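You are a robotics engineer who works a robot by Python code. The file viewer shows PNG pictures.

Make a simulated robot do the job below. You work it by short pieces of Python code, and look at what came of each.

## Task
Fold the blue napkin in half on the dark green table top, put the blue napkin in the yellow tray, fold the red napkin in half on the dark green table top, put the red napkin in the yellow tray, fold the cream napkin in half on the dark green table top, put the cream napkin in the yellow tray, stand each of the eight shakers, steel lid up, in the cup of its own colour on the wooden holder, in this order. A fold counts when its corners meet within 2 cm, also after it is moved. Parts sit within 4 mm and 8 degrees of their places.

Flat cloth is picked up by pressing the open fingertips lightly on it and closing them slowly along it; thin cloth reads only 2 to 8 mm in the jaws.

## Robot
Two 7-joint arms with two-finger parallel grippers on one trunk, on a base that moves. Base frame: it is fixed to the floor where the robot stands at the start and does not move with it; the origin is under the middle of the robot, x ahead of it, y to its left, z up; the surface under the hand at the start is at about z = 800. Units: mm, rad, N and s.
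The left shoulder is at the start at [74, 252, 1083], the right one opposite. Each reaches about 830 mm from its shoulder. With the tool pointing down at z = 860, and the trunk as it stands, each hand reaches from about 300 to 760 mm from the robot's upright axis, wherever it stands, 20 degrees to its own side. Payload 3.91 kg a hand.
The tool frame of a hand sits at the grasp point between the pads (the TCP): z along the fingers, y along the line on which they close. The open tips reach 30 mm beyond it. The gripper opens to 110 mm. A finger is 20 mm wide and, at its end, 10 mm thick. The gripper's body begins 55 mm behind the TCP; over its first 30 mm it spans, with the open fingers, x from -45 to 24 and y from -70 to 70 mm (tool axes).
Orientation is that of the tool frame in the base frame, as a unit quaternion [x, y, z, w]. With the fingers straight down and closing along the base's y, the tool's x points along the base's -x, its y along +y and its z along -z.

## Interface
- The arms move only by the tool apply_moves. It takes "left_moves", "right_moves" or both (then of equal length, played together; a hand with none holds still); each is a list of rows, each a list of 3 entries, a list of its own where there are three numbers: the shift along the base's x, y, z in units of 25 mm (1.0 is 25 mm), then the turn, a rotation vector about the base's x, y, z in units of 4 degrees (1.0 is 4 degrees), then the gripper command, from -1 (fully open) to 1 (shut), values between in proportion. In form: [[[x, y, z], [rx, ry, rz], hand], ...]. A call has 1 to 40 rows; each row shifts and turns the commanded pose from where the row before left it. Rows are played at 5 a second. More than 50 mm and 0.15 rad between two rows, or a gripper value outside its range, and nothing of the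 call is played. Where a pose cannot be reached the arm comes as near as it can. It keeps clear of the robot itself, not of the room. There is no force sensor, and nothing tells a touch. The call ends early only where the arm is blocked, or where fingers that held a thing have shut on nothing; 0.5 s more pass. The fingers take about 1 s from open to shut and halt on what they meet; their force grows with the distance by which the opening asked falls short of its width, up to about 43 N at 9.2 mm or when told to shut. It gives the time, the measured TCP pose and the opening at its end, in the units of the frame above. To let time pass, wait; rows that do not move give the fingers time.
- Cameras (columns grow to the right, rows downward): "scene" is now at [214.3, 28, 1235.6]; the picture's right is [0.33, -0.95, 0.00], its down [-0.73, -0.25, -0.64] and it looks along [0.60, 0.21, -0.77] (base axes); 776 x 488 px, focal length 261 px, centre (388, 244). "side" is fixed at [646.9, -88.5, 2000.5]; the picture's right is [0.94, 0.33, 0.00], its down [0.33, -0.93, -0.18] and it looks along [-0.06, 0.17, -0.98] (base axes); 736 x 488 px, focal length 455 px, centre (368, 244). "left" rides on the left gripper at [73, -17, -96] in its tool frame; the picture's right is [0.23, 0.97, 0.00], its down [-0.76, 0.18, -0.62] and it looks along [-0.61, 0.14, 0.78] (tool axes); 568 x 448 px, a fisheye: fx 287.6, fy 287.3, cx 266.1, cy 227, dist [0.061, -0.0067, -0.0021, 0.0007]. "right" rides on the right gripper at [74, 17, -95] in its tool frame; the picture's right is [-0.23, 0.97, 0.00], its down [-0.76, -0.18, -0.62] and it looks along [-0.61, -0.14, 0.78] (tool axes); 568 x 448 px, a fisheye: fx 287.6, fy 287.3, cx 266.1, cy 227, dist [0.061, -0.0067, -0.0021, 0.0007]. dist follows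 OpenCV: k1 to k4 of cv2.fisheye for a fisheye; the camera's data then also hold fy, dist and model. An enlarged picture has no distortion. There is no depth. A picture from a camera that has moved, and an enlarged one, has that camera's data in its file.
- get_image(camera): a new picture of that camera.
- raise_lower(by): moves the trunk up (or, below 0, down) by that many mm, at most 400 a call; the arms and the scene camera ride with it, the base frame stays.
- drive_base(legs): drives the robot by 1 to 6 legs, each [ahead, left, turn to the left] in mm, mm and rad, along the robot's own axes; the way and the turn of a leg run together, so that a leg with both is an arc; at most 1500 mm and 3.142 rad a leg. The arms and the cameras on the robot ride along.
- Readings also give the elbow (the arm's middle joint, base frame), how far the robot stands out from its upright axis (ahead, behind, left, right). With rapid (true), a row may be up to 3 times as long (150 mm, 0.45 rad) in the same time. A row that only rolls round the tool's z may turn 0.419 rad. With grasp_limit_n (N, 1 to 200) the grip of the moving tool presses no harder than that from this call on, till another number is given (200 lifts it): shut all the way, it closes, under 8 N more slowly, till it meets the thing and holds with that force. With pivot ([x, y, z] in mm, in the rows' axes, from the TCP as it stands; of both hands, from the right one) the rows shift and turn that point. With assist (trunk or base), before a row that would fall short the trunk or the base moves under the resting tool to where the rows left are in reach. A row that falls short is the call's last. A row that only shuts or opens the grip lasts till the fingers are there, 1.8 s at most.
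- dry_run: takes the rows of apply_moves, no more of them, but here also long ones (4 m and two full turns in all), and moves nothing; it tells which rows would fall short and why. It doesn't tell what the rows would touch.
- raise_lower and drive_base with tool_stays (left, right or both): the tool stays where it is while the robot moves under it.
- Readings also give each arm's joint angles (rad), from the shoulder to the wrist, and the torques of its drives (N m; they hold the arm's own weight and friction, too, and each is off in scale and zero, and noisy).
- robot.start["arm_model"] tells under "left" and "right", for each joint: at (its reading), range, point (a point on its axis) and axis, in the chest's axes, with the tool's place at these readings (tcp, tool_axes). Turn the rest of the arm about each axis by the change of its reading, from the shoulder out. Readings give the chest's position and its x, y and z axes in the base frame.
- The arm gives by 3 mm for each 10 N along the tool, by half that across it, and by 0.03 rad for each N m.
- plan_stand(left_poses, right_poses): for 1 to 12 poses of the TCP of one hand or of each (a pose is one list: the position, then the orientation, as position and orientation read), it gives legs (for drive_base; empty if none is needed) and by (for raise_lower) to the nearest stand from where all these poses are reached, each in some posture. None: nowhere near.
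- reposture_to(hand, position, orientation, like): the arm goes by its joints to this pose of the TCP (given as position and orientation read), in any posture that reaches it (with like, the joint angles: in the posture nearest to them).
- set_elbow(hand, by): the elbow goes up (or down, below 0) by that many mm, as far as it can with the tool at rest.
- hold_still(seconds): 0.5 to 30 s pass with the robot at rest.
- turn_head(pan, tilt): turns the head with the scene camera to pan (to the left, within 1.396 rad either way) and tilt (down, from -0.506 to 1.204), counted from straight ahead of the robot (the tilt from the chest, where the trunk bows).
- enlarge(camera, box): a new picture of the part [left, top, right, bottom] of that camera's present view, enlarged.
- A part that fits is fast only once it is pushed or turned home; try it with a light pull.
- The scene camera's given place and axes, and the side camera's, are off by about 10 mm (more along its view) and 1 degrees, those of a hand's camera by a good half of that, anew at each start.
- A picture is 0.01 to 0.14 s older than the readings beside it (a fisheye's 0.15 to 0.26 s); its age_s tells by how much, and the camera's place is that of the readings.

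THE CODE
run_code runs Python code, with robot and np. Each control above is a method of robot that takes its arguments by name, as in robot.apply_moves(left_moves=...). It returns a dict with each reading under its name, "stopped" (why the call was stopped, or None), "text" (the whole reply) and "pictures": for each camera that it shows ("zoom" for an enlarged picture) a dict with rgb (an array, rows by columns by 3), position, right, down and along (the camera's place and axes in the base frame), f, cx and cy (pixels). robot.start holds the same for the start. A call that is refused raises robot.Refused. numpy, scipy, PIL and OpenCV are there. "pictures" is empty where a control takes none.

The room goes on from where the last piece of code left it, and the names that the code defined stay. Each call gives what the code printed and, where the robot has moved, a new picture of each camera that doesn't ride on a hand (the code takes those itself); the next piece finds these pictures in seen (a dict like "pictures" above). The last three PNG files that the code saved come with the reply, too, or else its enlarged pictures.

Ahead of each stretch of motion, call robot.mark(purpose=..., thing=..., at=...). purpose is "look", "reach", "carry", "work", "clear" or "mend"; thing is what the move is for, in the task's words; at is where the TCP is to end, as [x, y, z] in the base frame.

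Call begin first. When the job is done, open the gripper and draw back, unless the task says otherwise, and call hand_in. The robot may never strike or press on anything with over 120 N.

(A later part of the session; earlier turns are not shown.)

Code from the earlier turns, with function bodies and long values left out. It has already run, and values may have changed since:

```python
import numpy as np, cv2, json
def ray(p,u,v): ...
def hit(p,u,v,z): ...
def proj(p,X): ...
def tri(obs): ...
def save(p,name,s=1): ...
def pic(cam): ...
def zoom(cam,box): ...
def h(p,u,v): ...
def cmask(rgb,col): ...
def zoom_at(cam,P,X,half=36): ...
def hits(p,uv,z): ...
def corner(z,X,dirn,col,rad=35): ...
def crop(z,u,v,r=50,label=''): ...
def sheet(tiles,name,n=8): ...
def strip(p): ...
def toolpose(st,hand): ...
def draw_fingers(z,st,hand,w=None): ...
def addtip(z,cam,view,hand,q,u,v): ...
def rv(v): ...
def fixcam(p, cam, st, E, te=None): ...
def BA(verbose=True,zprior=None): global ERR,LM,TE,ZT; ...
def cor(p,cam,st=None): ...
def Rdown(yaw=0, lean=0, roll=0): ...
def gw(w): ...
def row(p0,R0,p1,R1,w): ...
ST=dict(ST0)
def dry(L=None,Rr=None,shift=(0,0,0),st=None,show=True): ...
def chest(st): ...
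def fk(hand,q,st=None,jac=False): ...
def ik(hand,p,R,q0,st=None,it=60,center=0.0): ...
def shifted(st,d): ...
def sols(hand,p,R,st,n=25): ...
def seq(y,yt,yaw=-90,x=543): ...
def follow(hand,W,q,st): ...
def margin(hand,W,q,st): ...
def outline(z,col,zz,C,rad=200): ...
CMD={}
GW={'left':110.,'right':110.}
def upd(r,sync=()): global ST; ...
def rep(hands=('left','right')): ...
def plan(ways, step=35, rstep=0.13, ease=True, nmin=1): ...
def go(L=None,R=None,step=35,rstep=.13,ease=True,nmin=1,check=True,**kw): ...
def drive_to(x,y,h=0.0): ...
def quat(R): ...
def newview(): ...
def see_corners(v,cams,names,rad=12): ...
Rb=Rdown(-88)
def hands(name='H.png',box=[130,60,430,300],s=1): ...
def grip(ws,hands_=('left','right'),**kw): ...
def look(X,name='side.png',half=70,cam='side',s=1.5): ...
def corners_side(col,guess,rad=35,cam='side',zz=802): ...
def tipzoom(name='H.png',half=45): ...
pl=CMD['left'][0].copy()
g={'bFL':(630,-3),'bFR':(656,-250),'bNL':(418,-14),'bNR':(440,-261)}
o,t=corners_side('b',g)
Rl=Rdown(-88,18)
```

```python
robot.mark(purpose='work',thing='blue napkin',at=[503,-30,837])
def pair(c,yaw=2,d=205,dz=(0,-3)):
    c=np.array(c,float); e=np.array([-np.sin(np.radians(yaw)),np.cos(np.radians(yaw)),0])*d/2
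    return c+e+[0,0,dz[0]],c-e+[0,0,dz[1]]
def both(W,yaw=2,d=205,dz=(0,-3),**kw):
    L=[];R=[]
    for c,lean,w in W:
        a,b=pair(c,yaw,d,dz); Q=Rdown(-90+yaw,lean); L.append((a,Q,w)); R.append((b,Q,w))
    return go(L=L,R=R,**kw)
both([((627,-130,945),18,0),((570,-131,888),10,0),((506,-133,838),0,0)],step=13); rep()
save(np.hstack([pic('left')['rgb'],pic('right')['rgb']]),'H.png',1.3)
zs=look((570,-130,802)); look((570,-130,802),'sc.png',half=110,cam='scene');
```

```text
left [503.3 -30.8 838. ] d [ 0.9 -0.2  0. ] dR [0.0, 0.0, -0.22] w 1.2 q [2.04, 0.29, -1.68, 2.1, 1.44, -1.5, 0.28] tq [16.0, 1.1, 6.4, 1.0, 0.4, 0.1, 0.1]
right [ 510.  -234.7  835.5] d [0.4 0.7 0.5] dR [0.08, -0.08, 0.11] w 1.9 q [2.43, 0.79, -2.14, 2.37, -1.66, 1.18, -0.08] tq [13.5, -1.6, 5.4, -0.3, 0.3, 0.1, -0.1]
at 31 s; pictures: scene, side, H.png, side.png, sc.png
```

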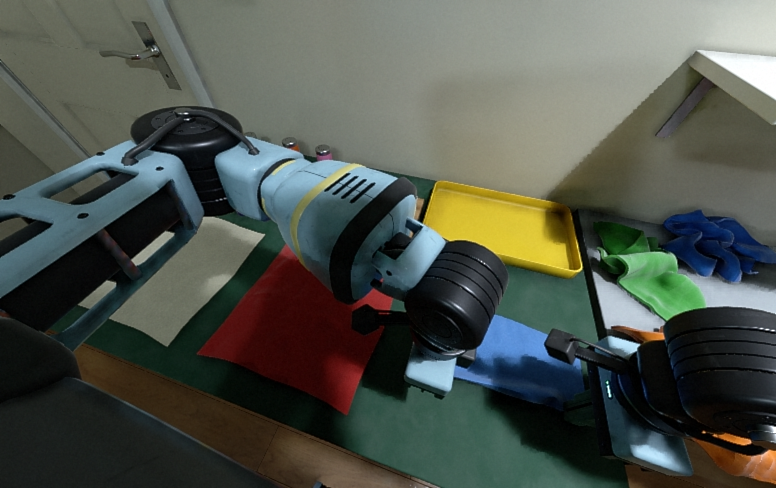

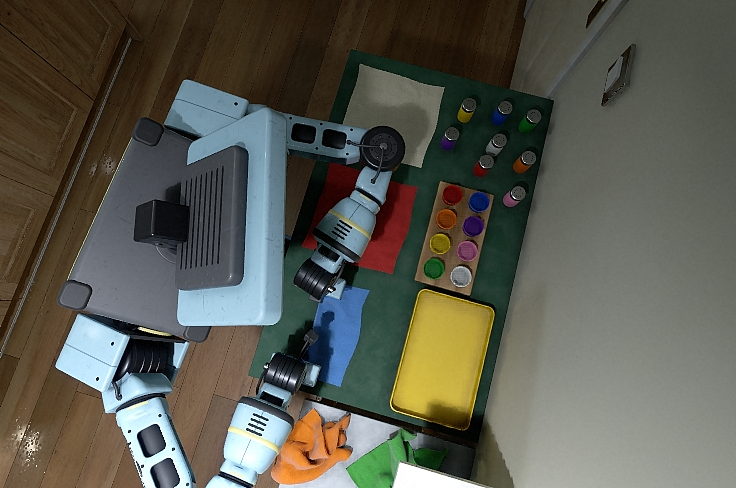

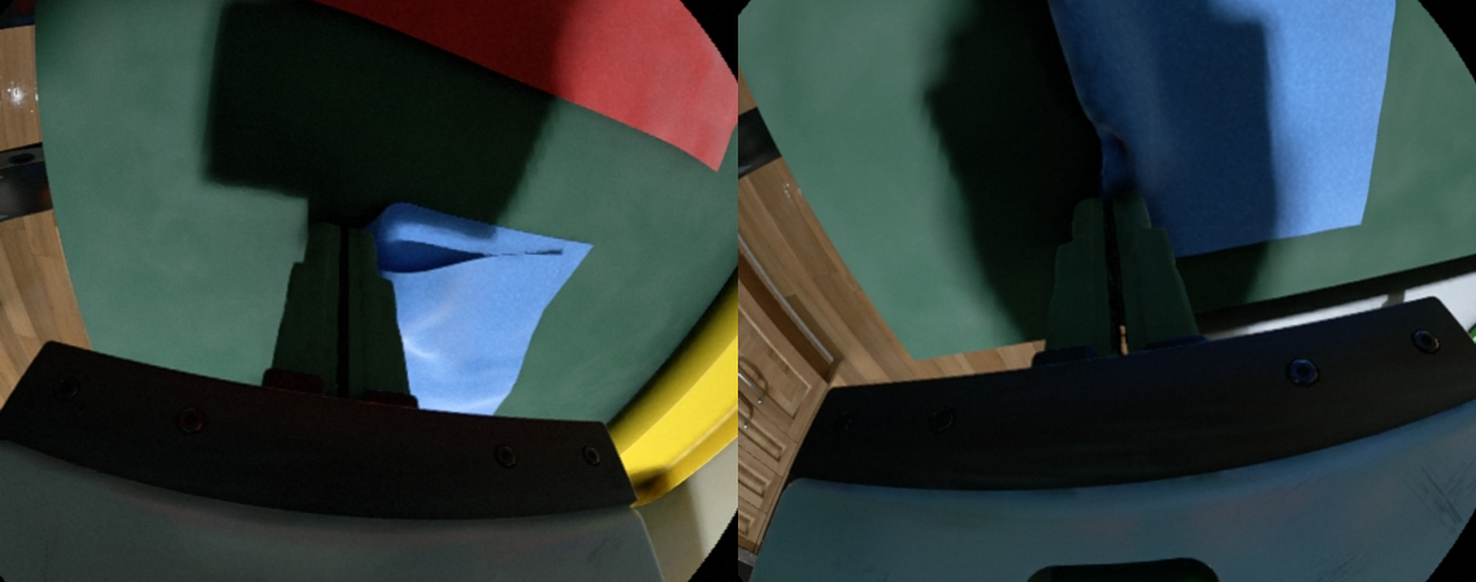

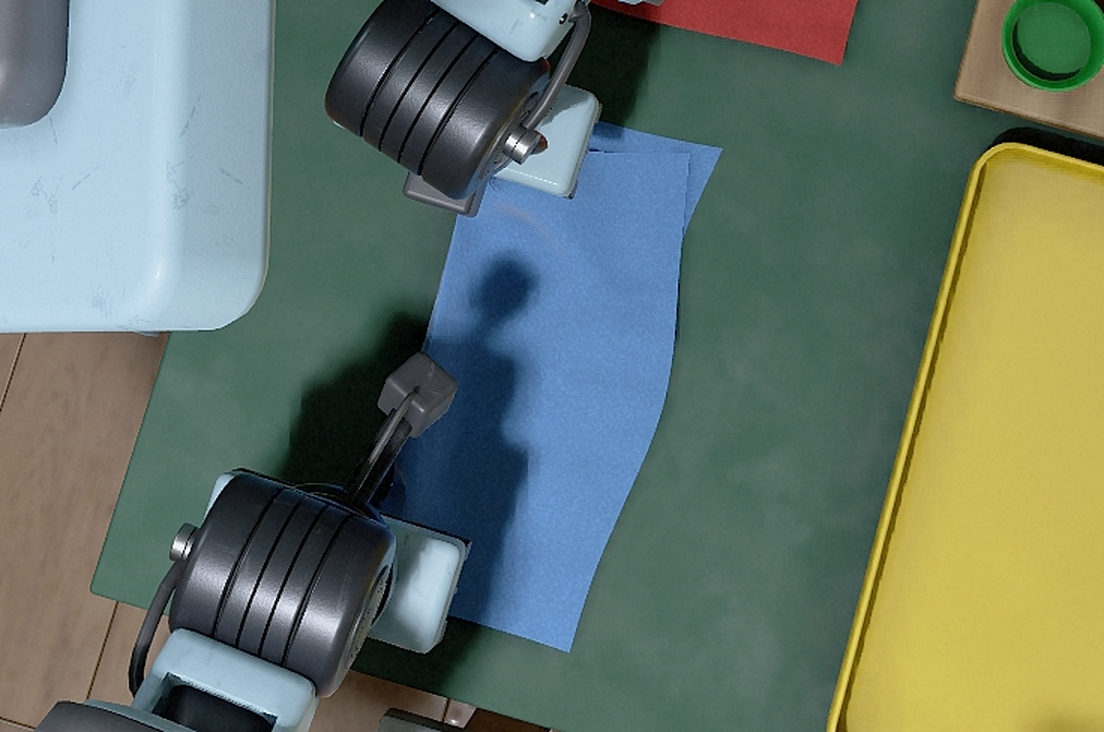

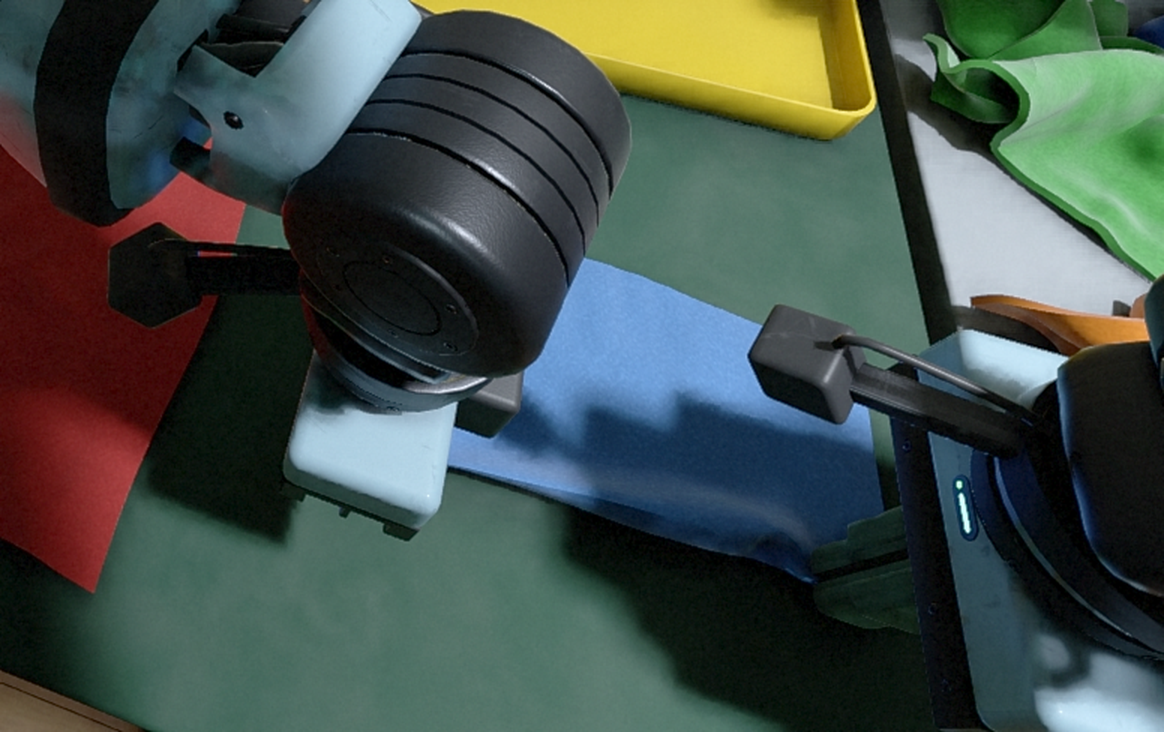

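```python
robot.mark(purpose='clear',thing='blue napkin',at=[503,-30,868])
grip([22])
both([((506,-133,868),0,34)],step=12); rep()
def views(X,name='V.png',box=[150,40,530,340],half=62):
    a=zoom('left',box); b=zoom('right',box)
    save((255*(np.hstack([a['rgb'],b['rgb']])/255.)**.7).astype(np.uint8),'H.png')
    return cor(a,'left',ST),cor(b,'right',ST),look(X,half=half)
hl,hr,zs=views((570,-130,802))
```

```text
left [503.3 -30.7 868.4] d [ 0.9 -0.1  0.4] dR [0.0, -0.16, -0.22] w 34.3 q [2.08, 0.29, -1.62, 2.12, 1.52, -1.53, 0.28] tq [16.9, 0.8, 6.8, 0.7, 0.2, 0.0, 0.1]
right [ 509.1 -234.7  865.6] d [-0.5  0.7  0.6] dR [0.08, -0.08, 0.11] w 33.8 q [2.51, 0.8, -2.11, 2.38, -1.56, 1.21, -0.1] tq [12.6, -1.2, 5.5, -0.7, 0.0, 0.0, 0.0]
at 33 s; pictures: scene, side, H.png, side.png
```

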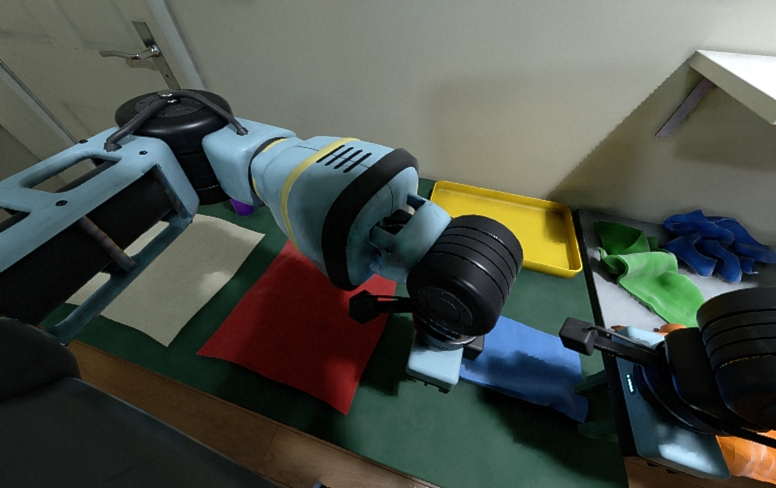

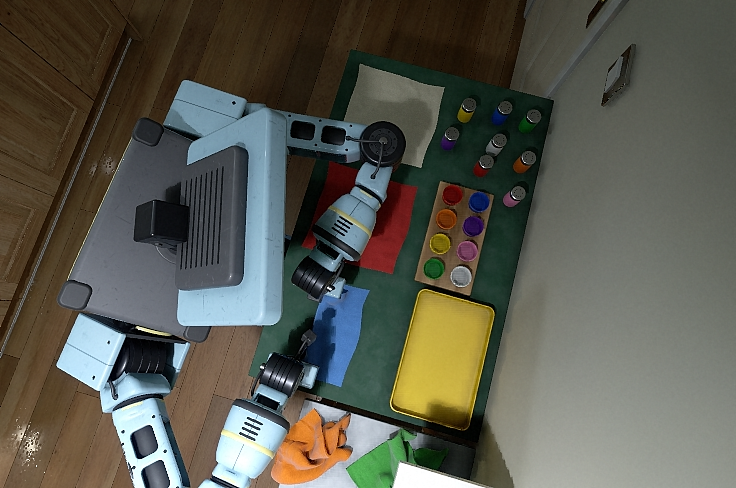

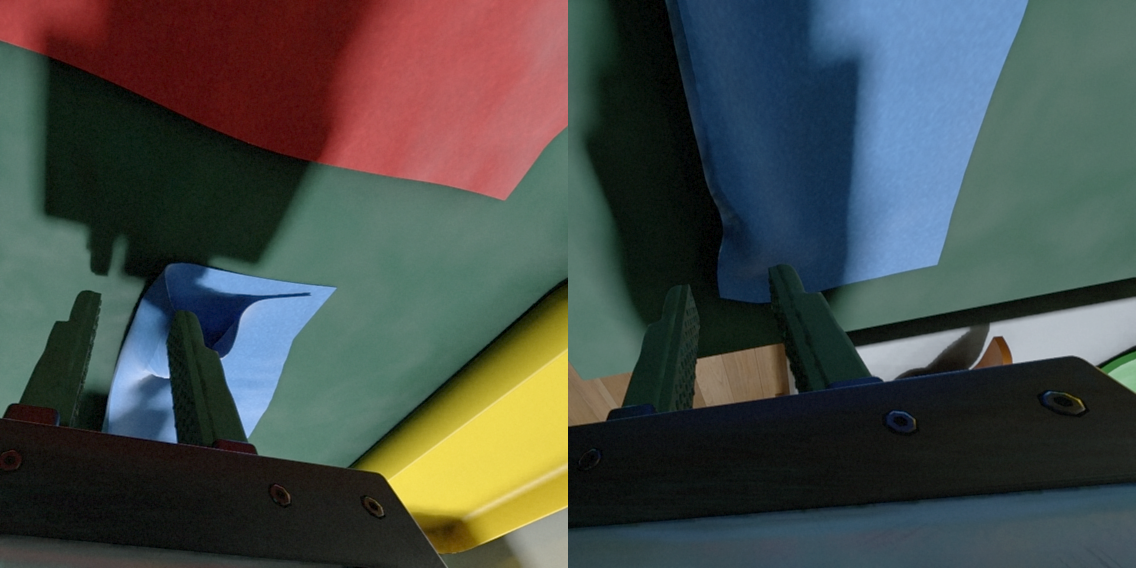

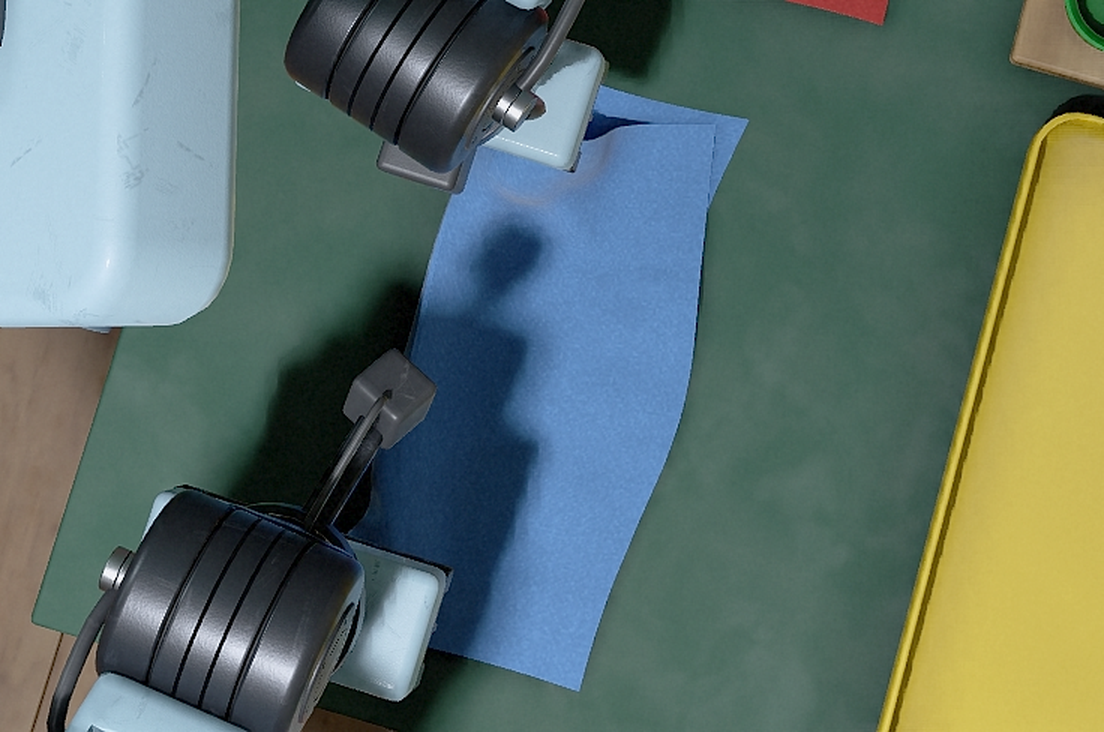

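```python
print('top L',hit(zs,715/1.5,125/1.5,804),'bot L',hit(zs,748/1.5,119/1.5,802),'R',hit(zs,580/1.5,691/1.5,804))
print('left cam: top',hit(hl,311,294,804),'bot',hit(hl,335,287,802),'crease',[hit(hl,u,v,803) for u,v in((170,265),(140,300),(122,345),(108,400))])
print('right cam: corner',hit(hr,939-568,265,804),'crease',[hit(hr,u-568,v,804) for u,v in((719,297),(719,250),(715,200),(697,150),(670,10))])
print('side crease',[hit(zs,u/1.5,v/1.5,804) for u,v in((452,197),(430,265),(412,350),(380,455))])
a=zoom('left',[215,150,400,330]); b=zoom('right',[200,90,420,240])
save((255*(np.hstack([a['rgb'],b['rgb']])/255.)**.6).astype(np.uint8),'H.png',1.3)
P=cor(pic('side'),'side'); z=zoom_at('side',P,np.array([612,-255,803.]),half=20); save((255*(z['rgb']/255.)**.75).astype(np.uint8),'c.png')
```

```text
top L [600.7  -9.3 804. ] bot L [613.6  -2.  802. ] R [ 623.6 -253.9  804. ]
left cam: top [601.5  -9.6 804. ] bot [613.8  -2.8 802. ] crease [array([517.3, -14.5, 803. ]), array([506.9, -39.1, 803. ]), array([503.8, -73.8, 803. ]), array([ 504.8, -127.5,  803. ])]
right cam: corner [ 619.8 -254.9  804. ] crease [array([ 501.2, -252.5,  804. ]), array([ 505.6, -225.6,  804. ]), array([ 507.6, -202.2,  804. ]), array([ 503.3, -181.8,  804. ]), array([ 502.5, -141.6,  804. ])]
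side crease [array([501.9, -75.9, 804. ]), array([ 502.7, -106.6,  804. ]), array([ 507.7, -143.3,  804. ]), array([ 509.9, -189.5,  804. ])]
at 33 s; pictures: H.png, c.png
```

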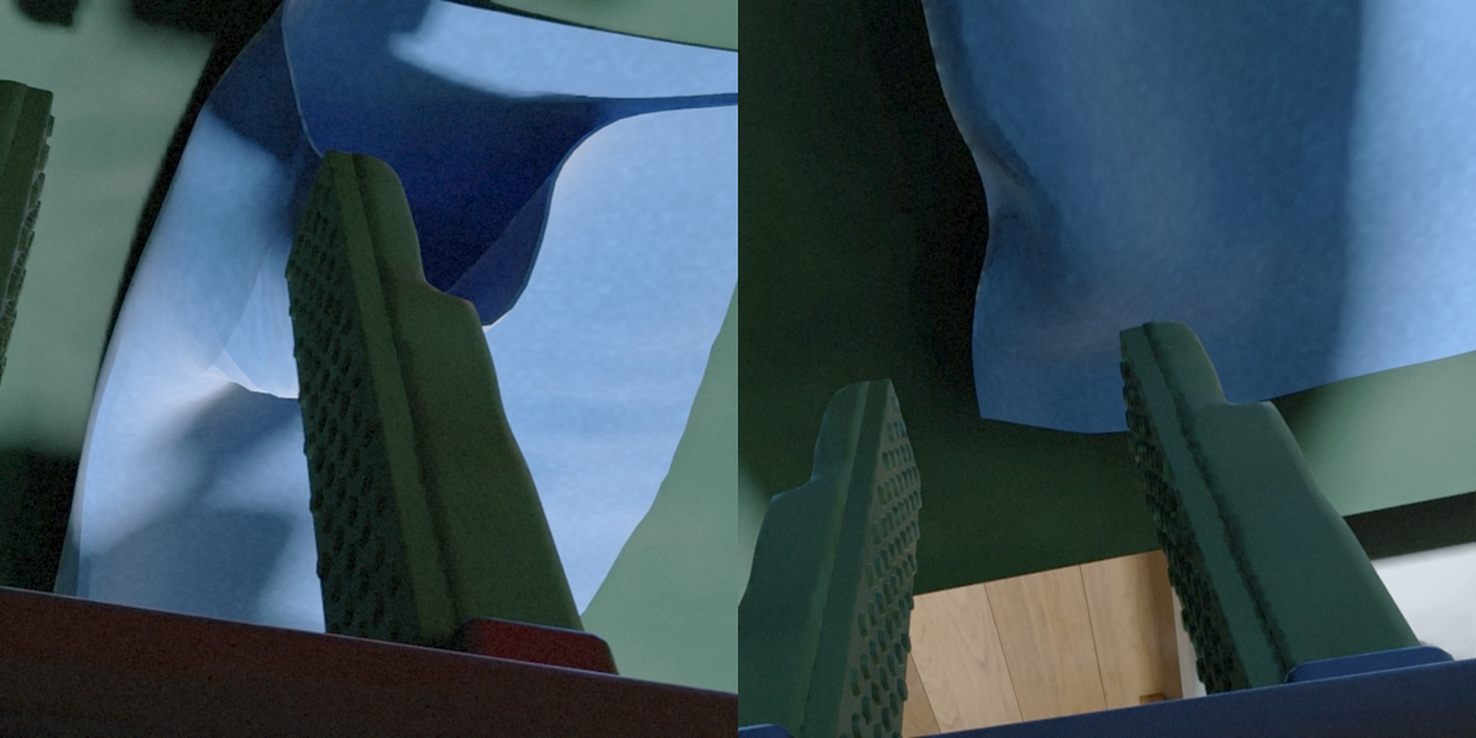

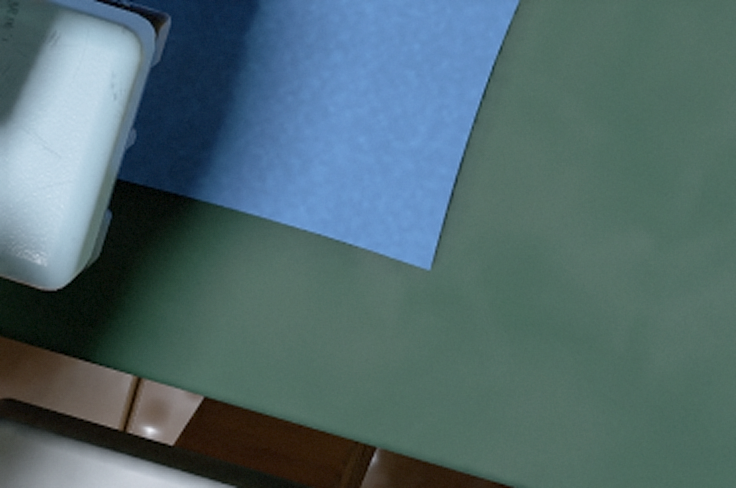

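```python
robot.mark(purpose='reach',thing='blue napkin',at=[512,-38,830])
pl=np.array([512.,-38,830.]); pr=np.array([510.,-222,826.5])
go(L=[(pl+[4,0,22],Rb,30),(pl+[0,0,7],Rb,30),(pl,Rb,30)],R=[(pr+[0,-1,22],Rb,30),(pr+[0,0,7],Rb,30),(pr,Rb,30)],step=8); rep()
hl,hr,zs=views((570,-130,802))
```

```text
left [512.8 -38.5 833.2] d [ 0.8 -0.5  3.2] dR [-0.08, -0.24, -0.22] w 30.2 q [2.02, 0.27, -1.68, 2.05, 1.43, -1.5, 0.25] tq [14.0, 1.0, 4.1, 0.2, 0.1, 0.5, -0.0]
right [ 509.5 -221.8  829.6] d [-0.5  0.2  3.1] dR [0.01, -0.32, 0.11] w 30.7 q [2.41, 0.74, -2.13, 2.35, -1.67, 1.16, -0.03] tq [10.6, -1.8, 3.4, -0.2, 0.1, -0.3, -0.0]
at 34 s; pictures: scene, side, H.png, side.png
```

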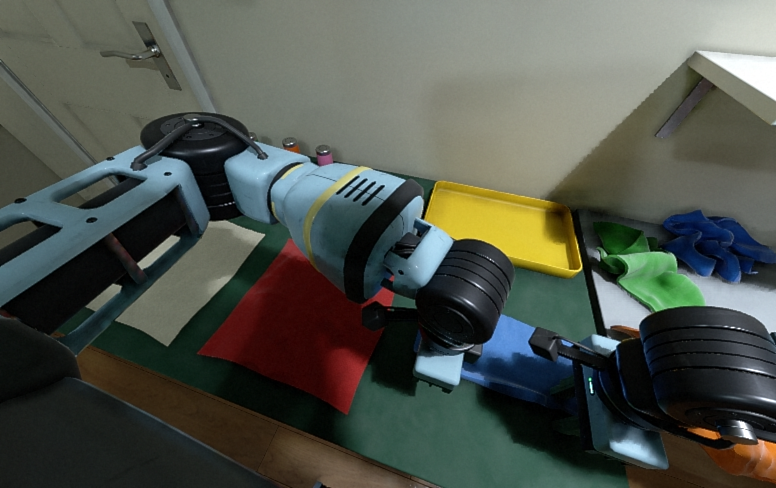

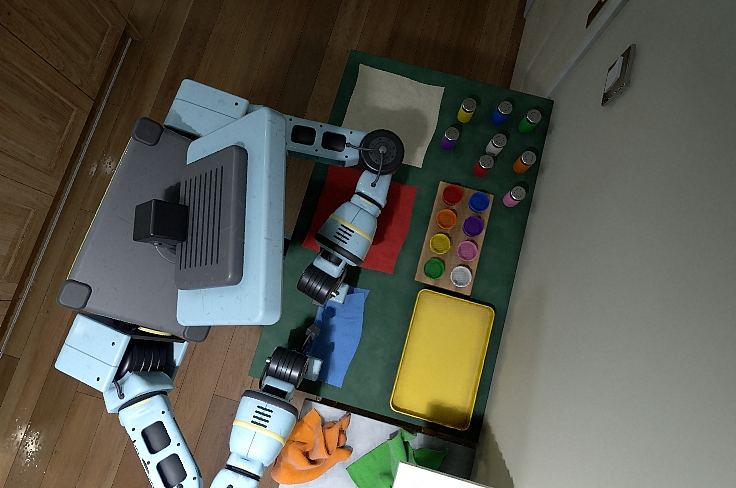

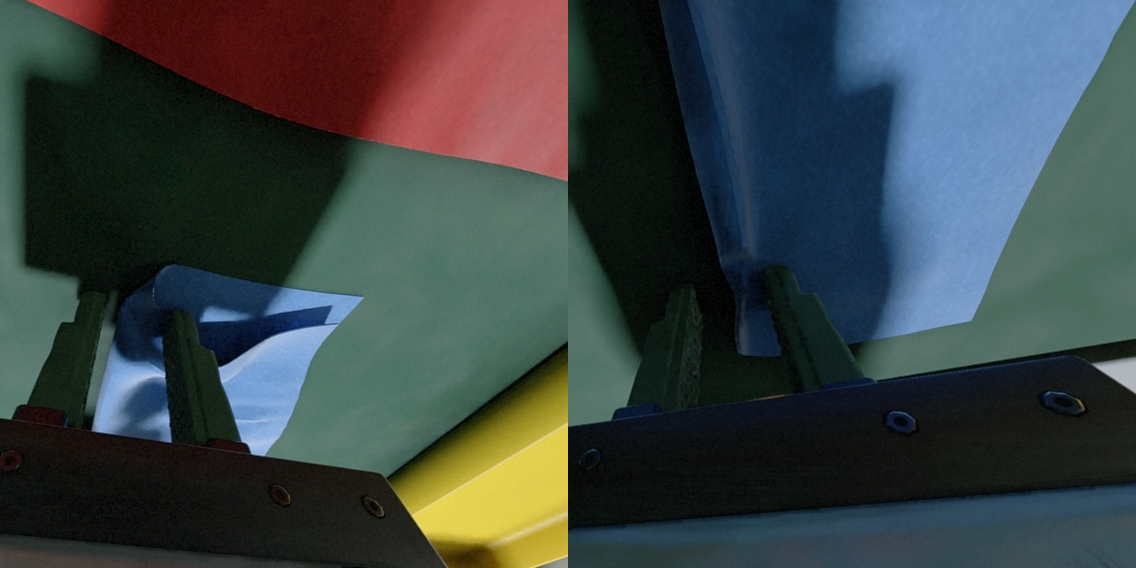

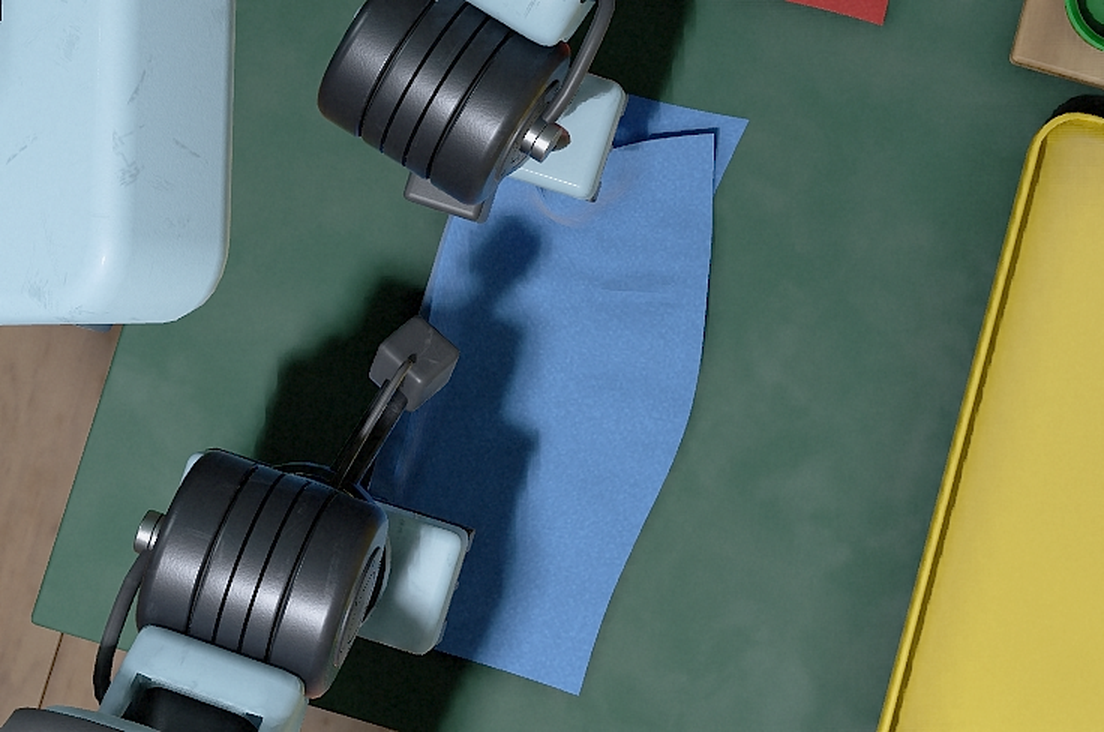

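```python
a=zoom('left',[200,150,400,330]); b=zoom('right',[200,110,400,270])
save((255*(np.hstack([a['rgb'],b['rgb']])/255.)**.55).astype(np.uint8),'H.png',1.3)
```

```text
at 34 s; pictures: H.png
```

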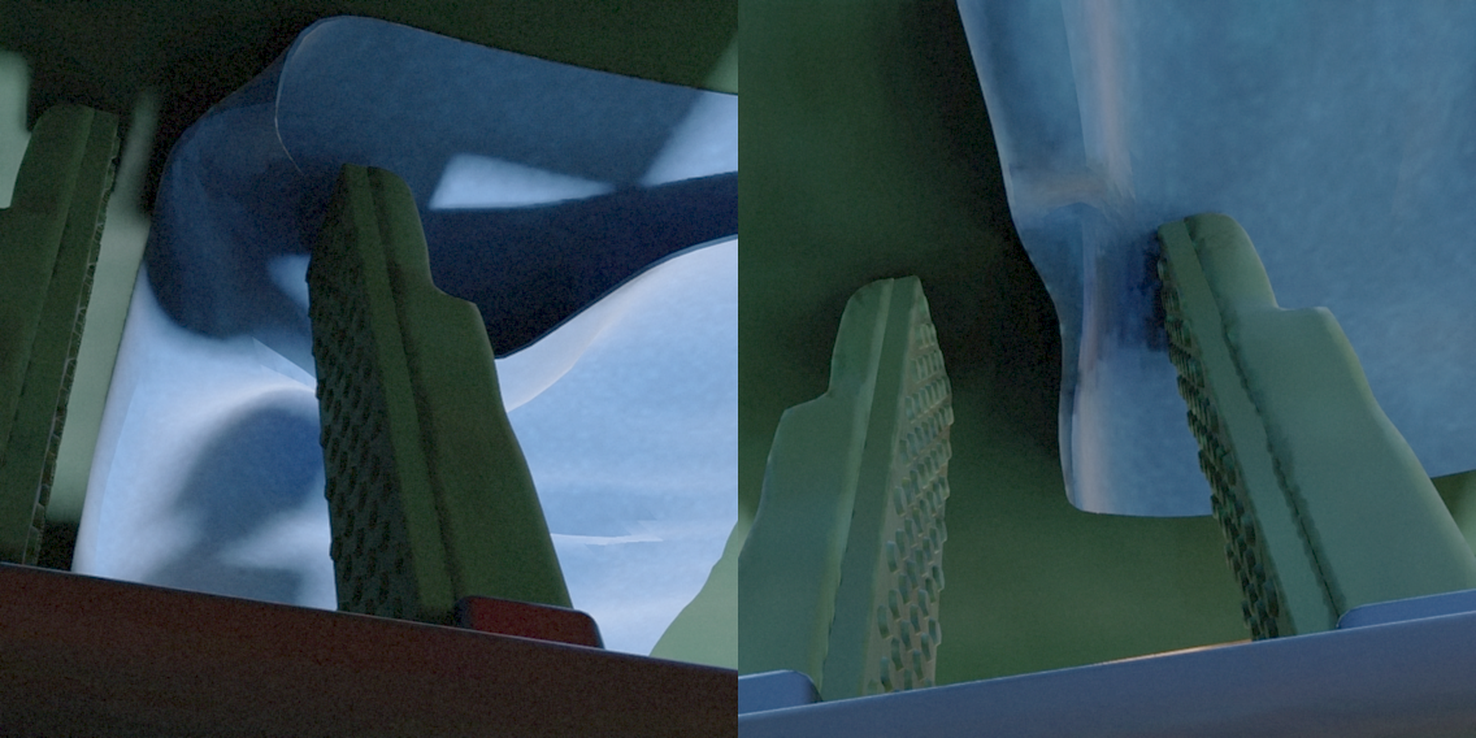

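```python
robot.mark(purpose='mend',thing='blue napkin',at=[513,-33,837])
go(L=[((512,-36,868),Rb,30),((514,-50,878),Rb,30),((516,-62,866),Rb,30),((516,-62,846),Rb,30),((515,-54,838),Rb,30),((513,-33,837),Rb,30)],step=11); rep(('left',))
a=zoom('left',[200,130,440,330]); save((255*(a['rgb']/255.)**.55).astype(np.uint8),'H.png',1.5); zs=look((570,-130,802),half=62)
```

```text
left [512.9 -33.1 837.4] d [-0.1 -0.1  0.4] dR [-0.08, -0.08, -0.22] w 30.2 q [2.04, 0.29, -1.68, 2.07, 1.45, -1.48, 0.25] tq [16.5, 0.4, 6.6, 0.5, 0.3, 0.0, 0.1]
at 38 s; pictures: scene, side, H.png, side.png
```

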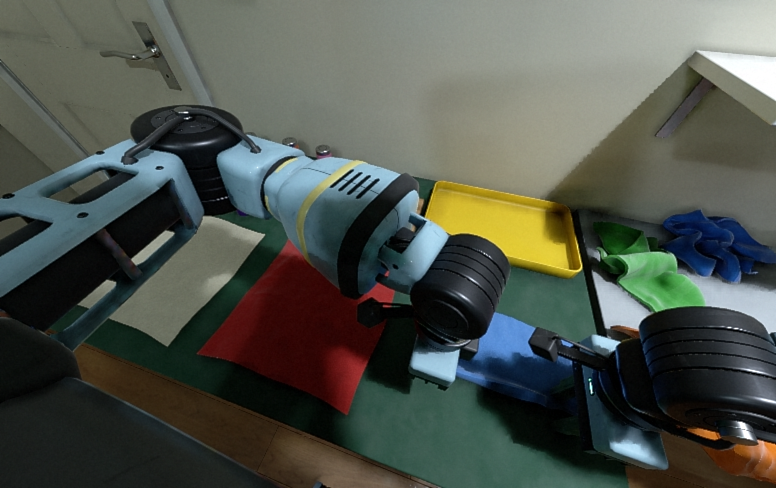

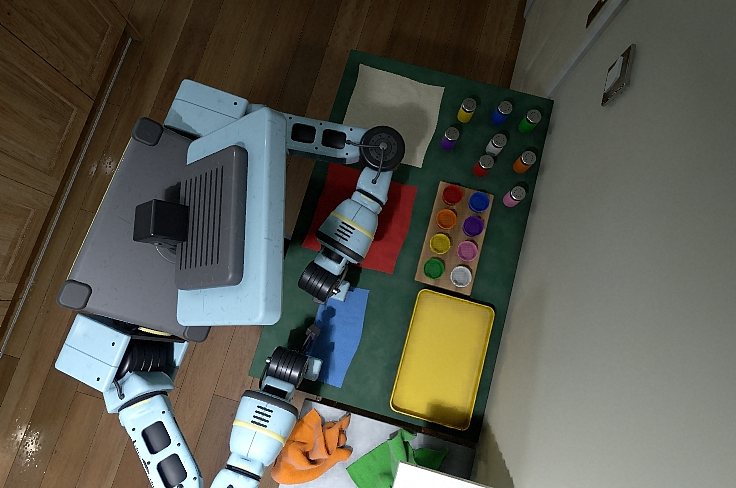

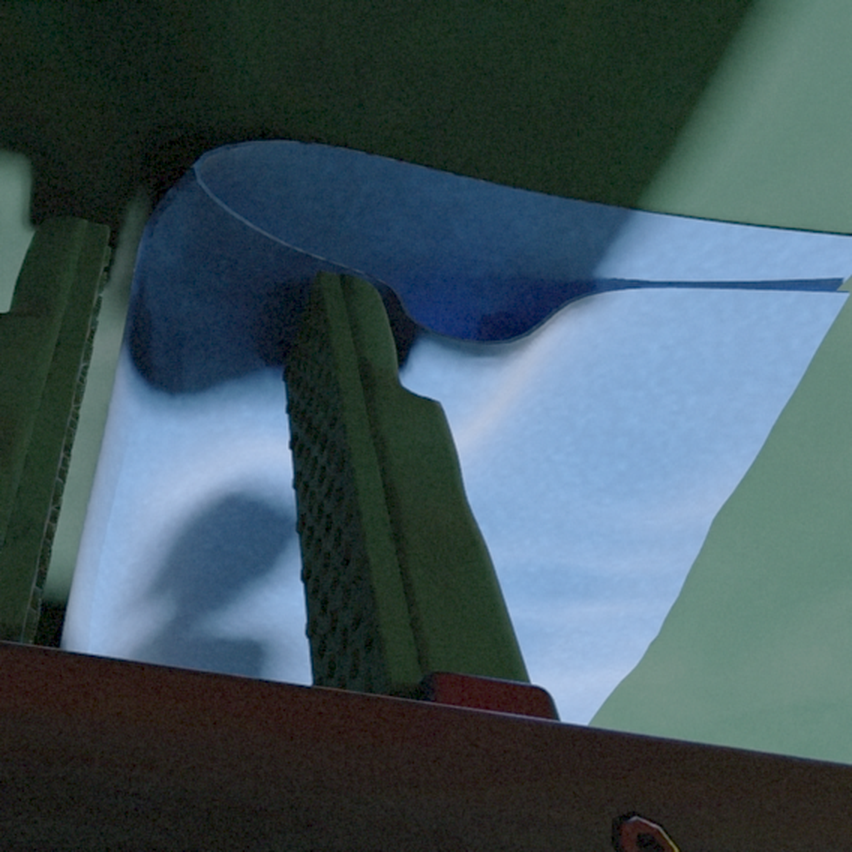

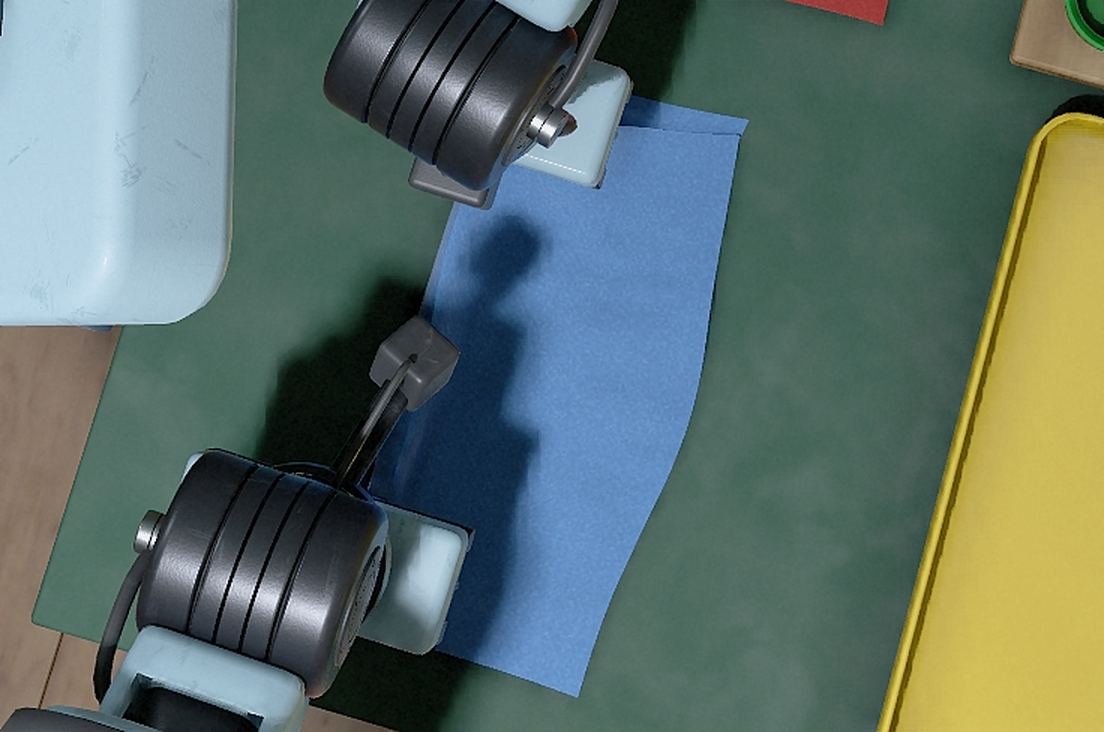

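```python
robot.mark(purpose='reach',thing='blue napkin',at=[526,-34,830.5])
pl=np.array([513.,-34,830.5]); pr=CMD['right'][0]+[0,0,.5]
go(L=[(pl,Rb,30)],R=[(pr,Rb,30)],step=4,ease=False)
def sweep_close(pl,pr,w0,Q=None,frac=.5):
    # close while the hand shifts by frac of the closing, along the jaw line
    Q=Rb if Q is None else Q; e=Q[:,1]*np.sign(Q[0,1]); ws=[w for w in np.arange(w0-5,11,-4.5)]+[0,0]
    rows={}
    for hnd,p in(('left',pl),('right',pr)):
        if p is None: continue
        rr=[]; q=CMD[hnd][0]
        for w in ws:
            t=p+e*(w0-max(w,2))*frac; rr.append(row(q,Q,t,Q,w)); q=t
        rr.append(row(q,Q,q,Q,0)); rows[hnd+'_moves']=rr; CMD[hnd]=(q,Q); GW[hnd]=0
    upd(robot.apply_moves(**rows))
sweep_close(pl,pr,30); rep()
a=zoom('left',[200,130,440,330]); b=zoom('right',[200,90,440,290])
save((255*(np.hstack([a['rgb'],b['rgb']])/255.)**.55).astype(np.uint8),'H.png',1.3); zs=look((570,-130,802),half=62)
```

```text
left [525.8 -35.7 833.8] d [-1.2 -2.2  3.3] dR [-0.32, -0.01, -0.22] w 4.1 q [2.03, 0.29, -1.68, 2.02, 1.44, -1.48, 0.2] tq [15.8, 2.0, 4.2, -0.2, -0.1, -0.6, 0.1]
right [ 521.5 -220.5  829.6] d [-2.5  1.   2.6] dR [-0.25, 0.24, -0.06] w 2.6 q [2.41, 0.72, -2.14, 2.3, -1.64, 1.15, -0.08] tq [12.8, -0.8, 4.4, -2.2, -1.0, -0.1, -0.1]
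at 40 s; pictures: scene, side, H.png, side.png
```

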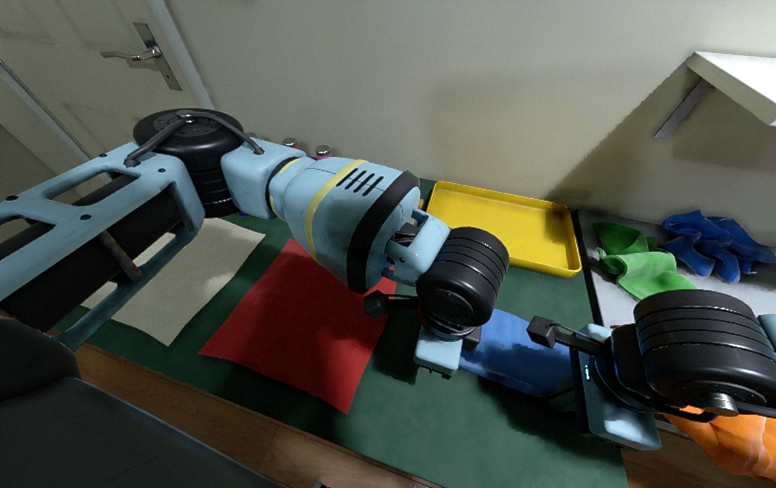

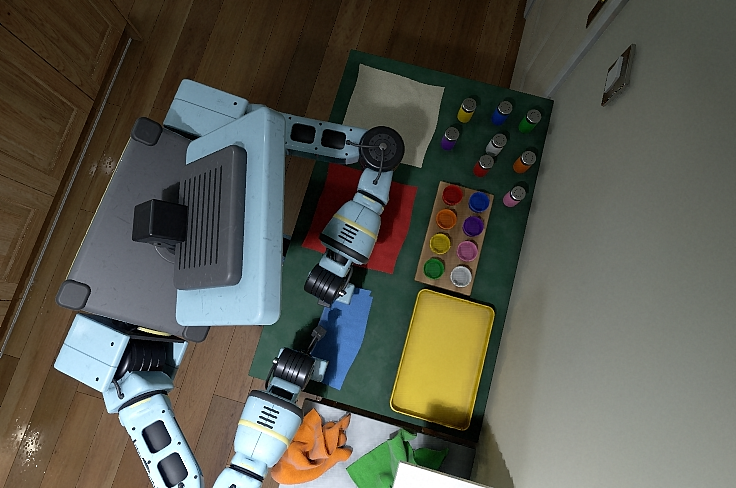

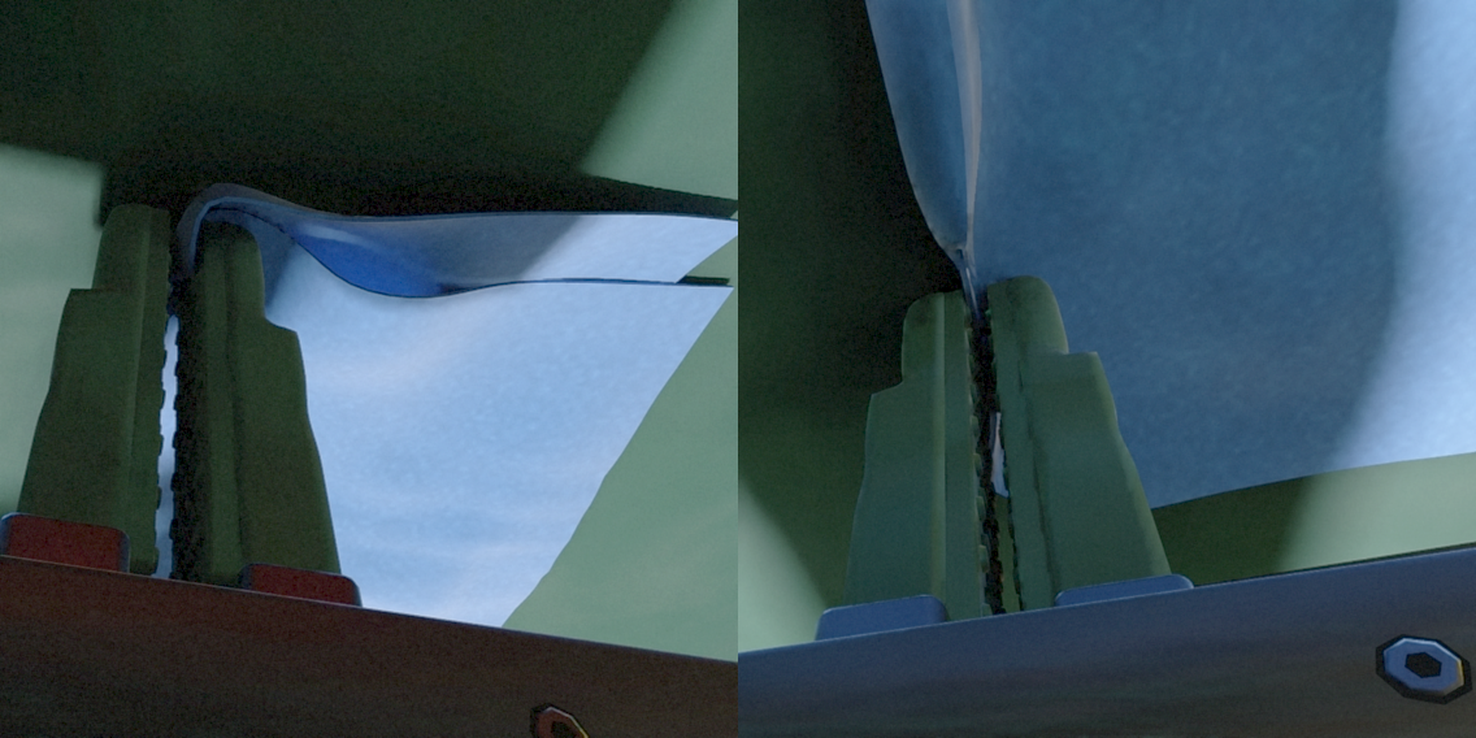

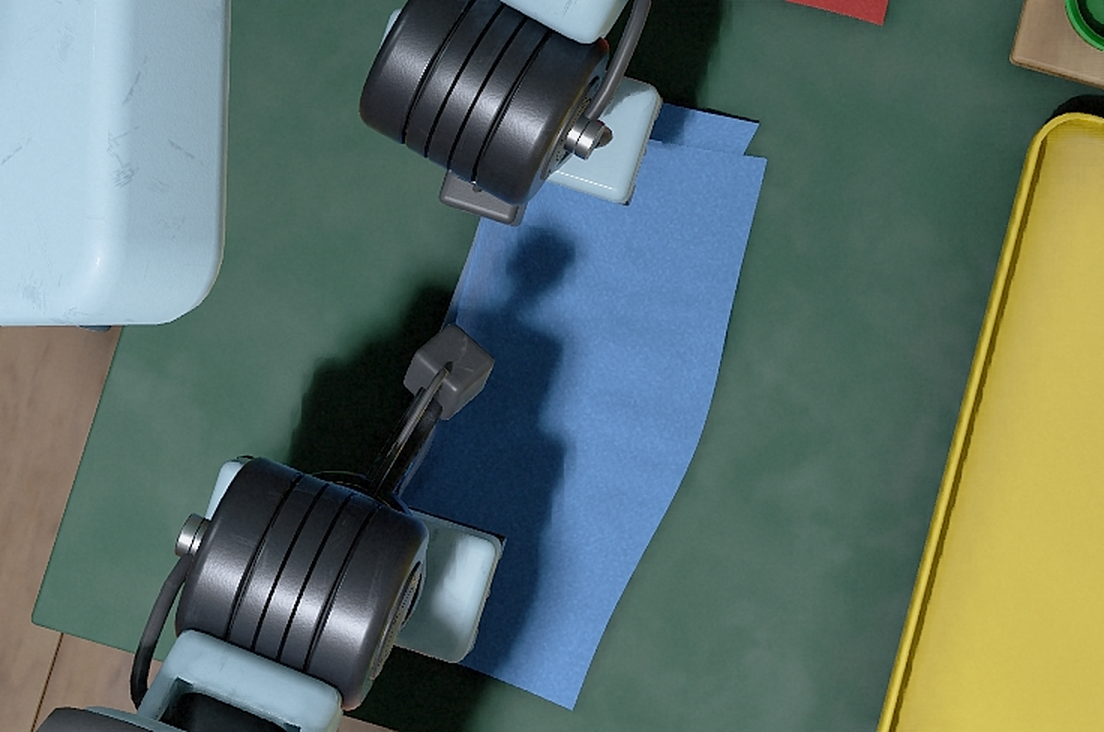

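```python
def ymask(rgb):
    a=cv2.GaussianBlur(rgb.astype(np.float32),(0,0),1.2)+2; R,G,B=a[...,0],a[...,1],a[...,2]
    return (R>.95*G)&(R<1.4*G)&(B<.55*G)&(G>35)
zt=cor(zoom('side',[370,275,520,440]),'side'); m=ymask(zt['rgb']).astype(np.uint8)
c=max(cv2.findContours(m,cv2.RETR_EXTERNAL,cv2.CHAIN_APPROX_NONE)[0],key=len)[:,0]+.5
TR=cv2.minAreaRect(hits(zt,c,828)[:,:2].astype(np.float32)); print(TR)
sc=cor(pic('scene'),'scene'); zsft=cor(zoom('scene',[640,20,776,150]),'scene'); save(zsft,'c.png')
def segd(a,b,p):
    t=np.clip((p-a)@(b-a)/((b-a)@(b-a)),0,1); return np.linalg.norm(a+t*(b-a)-p)
shelf=[np.array([x,-298+(x-768)*.05,z]) for x in(768,800,850,900) for z in(1092,1122)]+[np.array([768,y,z]) for y in(-330,-380) for z in(1092,1122)]
q=np.array(ST['right_joint angles'])
for c,lean in[((560,-128,900),5),((680,-112,985),15),((780,-100,982),22),((883,-92,976),24),((873,-93,945),24),((830,-96,892),15),((780,-99,842),5)]:
    a,b=pair(c,3.5,186); q,e,p=ik('right',b,Rdown(-86.5,lean),q,ST)
    ql,el,_=ik('left',a,Rdown(-86.5,lean),ST['left_joint angles'],ST)
    print(c,'elbow',p[3],'wrist',p[5],'shelf dist',round(min(segd(p[3],p[5],s) for s in shelf)),'left j4',round(ql[3],2),round(el))
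```

```text
((839.8446655273438, -104.29241943359375), (201.82542419433594, 309.4156494140625), 3.072303056716919)
(560, -128, 900) elbow [ 467.  -502.4 1182.6] wrist [ 549.  -220.9 1086.2] shelf dist 232 left j4 2.0 0
(680, -112, 985) elbow [ 479.8 -466.5 1213.2] wrist [ 636.5 -204.9 1165.5] shelf dist 167 left j4 1.69 0
(780, -100, 982) elbow [ 511.4 -421.8 1195.7] wrist [ 714.4 -192.9 1155.1] shelf dist 116 left j4 1.38 0
(883, -92, 976) elbow [ 545.3 -341.2 1156.4] wrist [ 811.2 -184.9 1146.6] shelf dist 80 left j4 0.76 0
(873, -93, 945) elbow [ 545.  -354.7 1148. ] wrist [ 801.3 -185.9 1115.6] shelf dist 75 left j4 0.88 0
(830, -96, 892) elbow [ 544.5 -371.4 1131.4] wrist [ 786.4 -188.9 1072.5] shelf dist 76 left j4 1.0 0
(780, -99, 842) elbow [ 543.4 -385.1 1112. ] wrist [ 769.  -191.9 1028.3] shelf dist 90 left j4 1.09 0
at 40 s; pictures: c.png
```

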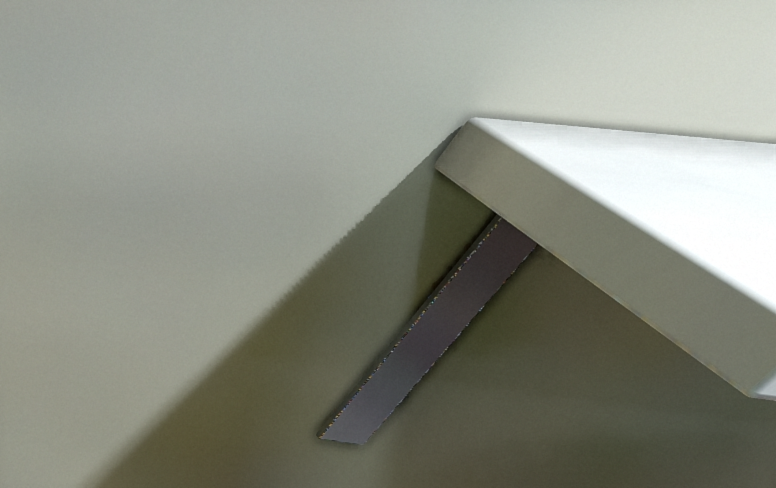

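```python
zq=cor(zoom('side',[380,440,452,488]),'side'); m=(zq['rgb'].min(2)>170)
vs,us=np.nonzero(m); i=np.argmin(us+vs*1.0+1000*(vs<150)); print(us[i],vs[i]); save(zq,'c.png')
o,d=ray(zsft,750,396)
for z in(1100,1110,1120,1130,1140):
    X=hit(zq,us[i],vs[i],z); t=(X[0]-o[0])/d[0]; print(z,X,o+d*t)
q=np.array(ST['right_joint angles'])
TP=[((560,-128,900),5),((680,-112,985),18),((780,-100,980),28),((878,-92,972),32),((868,-93,941),32),((826,-96,890),24),((778,-99,842),10)]
for c,lean in TP:
    a,b=pair(c,3.,186); q,e,p=ik('right',b,Rdown(-87,lean),q,ST)
    ql,el,_=ik('left',a,Rdown(-87,lean),ST['left_joint angles'],ST)
    print(c,'elbow',p[3],'wrist',p[5],'shelf dist',round(min(segd(p[3],p[5],s) for s in shelf)),'left j4',round(ql[3],2),round(el))
```

```text
206 233
1100 [ 773.9 -304.8 1100. ] [ 773.9 -301.1 1099.8]
1110 [ 772.4 -302.4 1110. ] [ 772.4 -300.1 1100.3]
1120 [ 771.  -300.1 1120. ] [ 771.  -299.  1100.7]
1130 [ 769.5 -297.7 1130. ] [ 769.5 -297.9 1101.2]
1140 [ 768.  -295.3 1140. ] [ 768.  -296.9 1101.6]
(560, -128, 900) elbow [ 466.9 -502.7 1182.6] wrist [ 548.2 -221.  1086.2] shelf dist 233 left j4 2.0 0
(680, -112, 985) elbow [ 477.  -470.3 1213.6] wrist [ 626.1 -204.9 1162.7] shelf dist 174 left j4 1.73 0
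(780, -100, 980) elbow [ 506.7 -431.4 1196.7] wrist [ 695.6 -192.9 1144.8] shelf dist 125 left j4 1.47 0
(878, -92, 972) elbow [ 538.2 -371.1 1163.3] wrist [ 782.1 -184.9 1130.1] shelf dist 83 left j4 1.01 0
(868, -93, 941) elbow [ 538.3 -379.7 1154. ] wrist [ 772.1 -185.9 1099.1] shelf dist 84 left j4 1.09 0
(826, -96, 890) elbow [ 537.1 -394.3 1139.5] wrist [ 753.5 -188.9 1060.6] shelf dist 90 left j4 1.2 0
(778, -99, 842) elbow [ 539.  -397.8 1118.3] wrist [ 749.8 -191.9 1026.1] shelf dist 99 left j4 1.2 0
at 40 s; pictures: c.png
```

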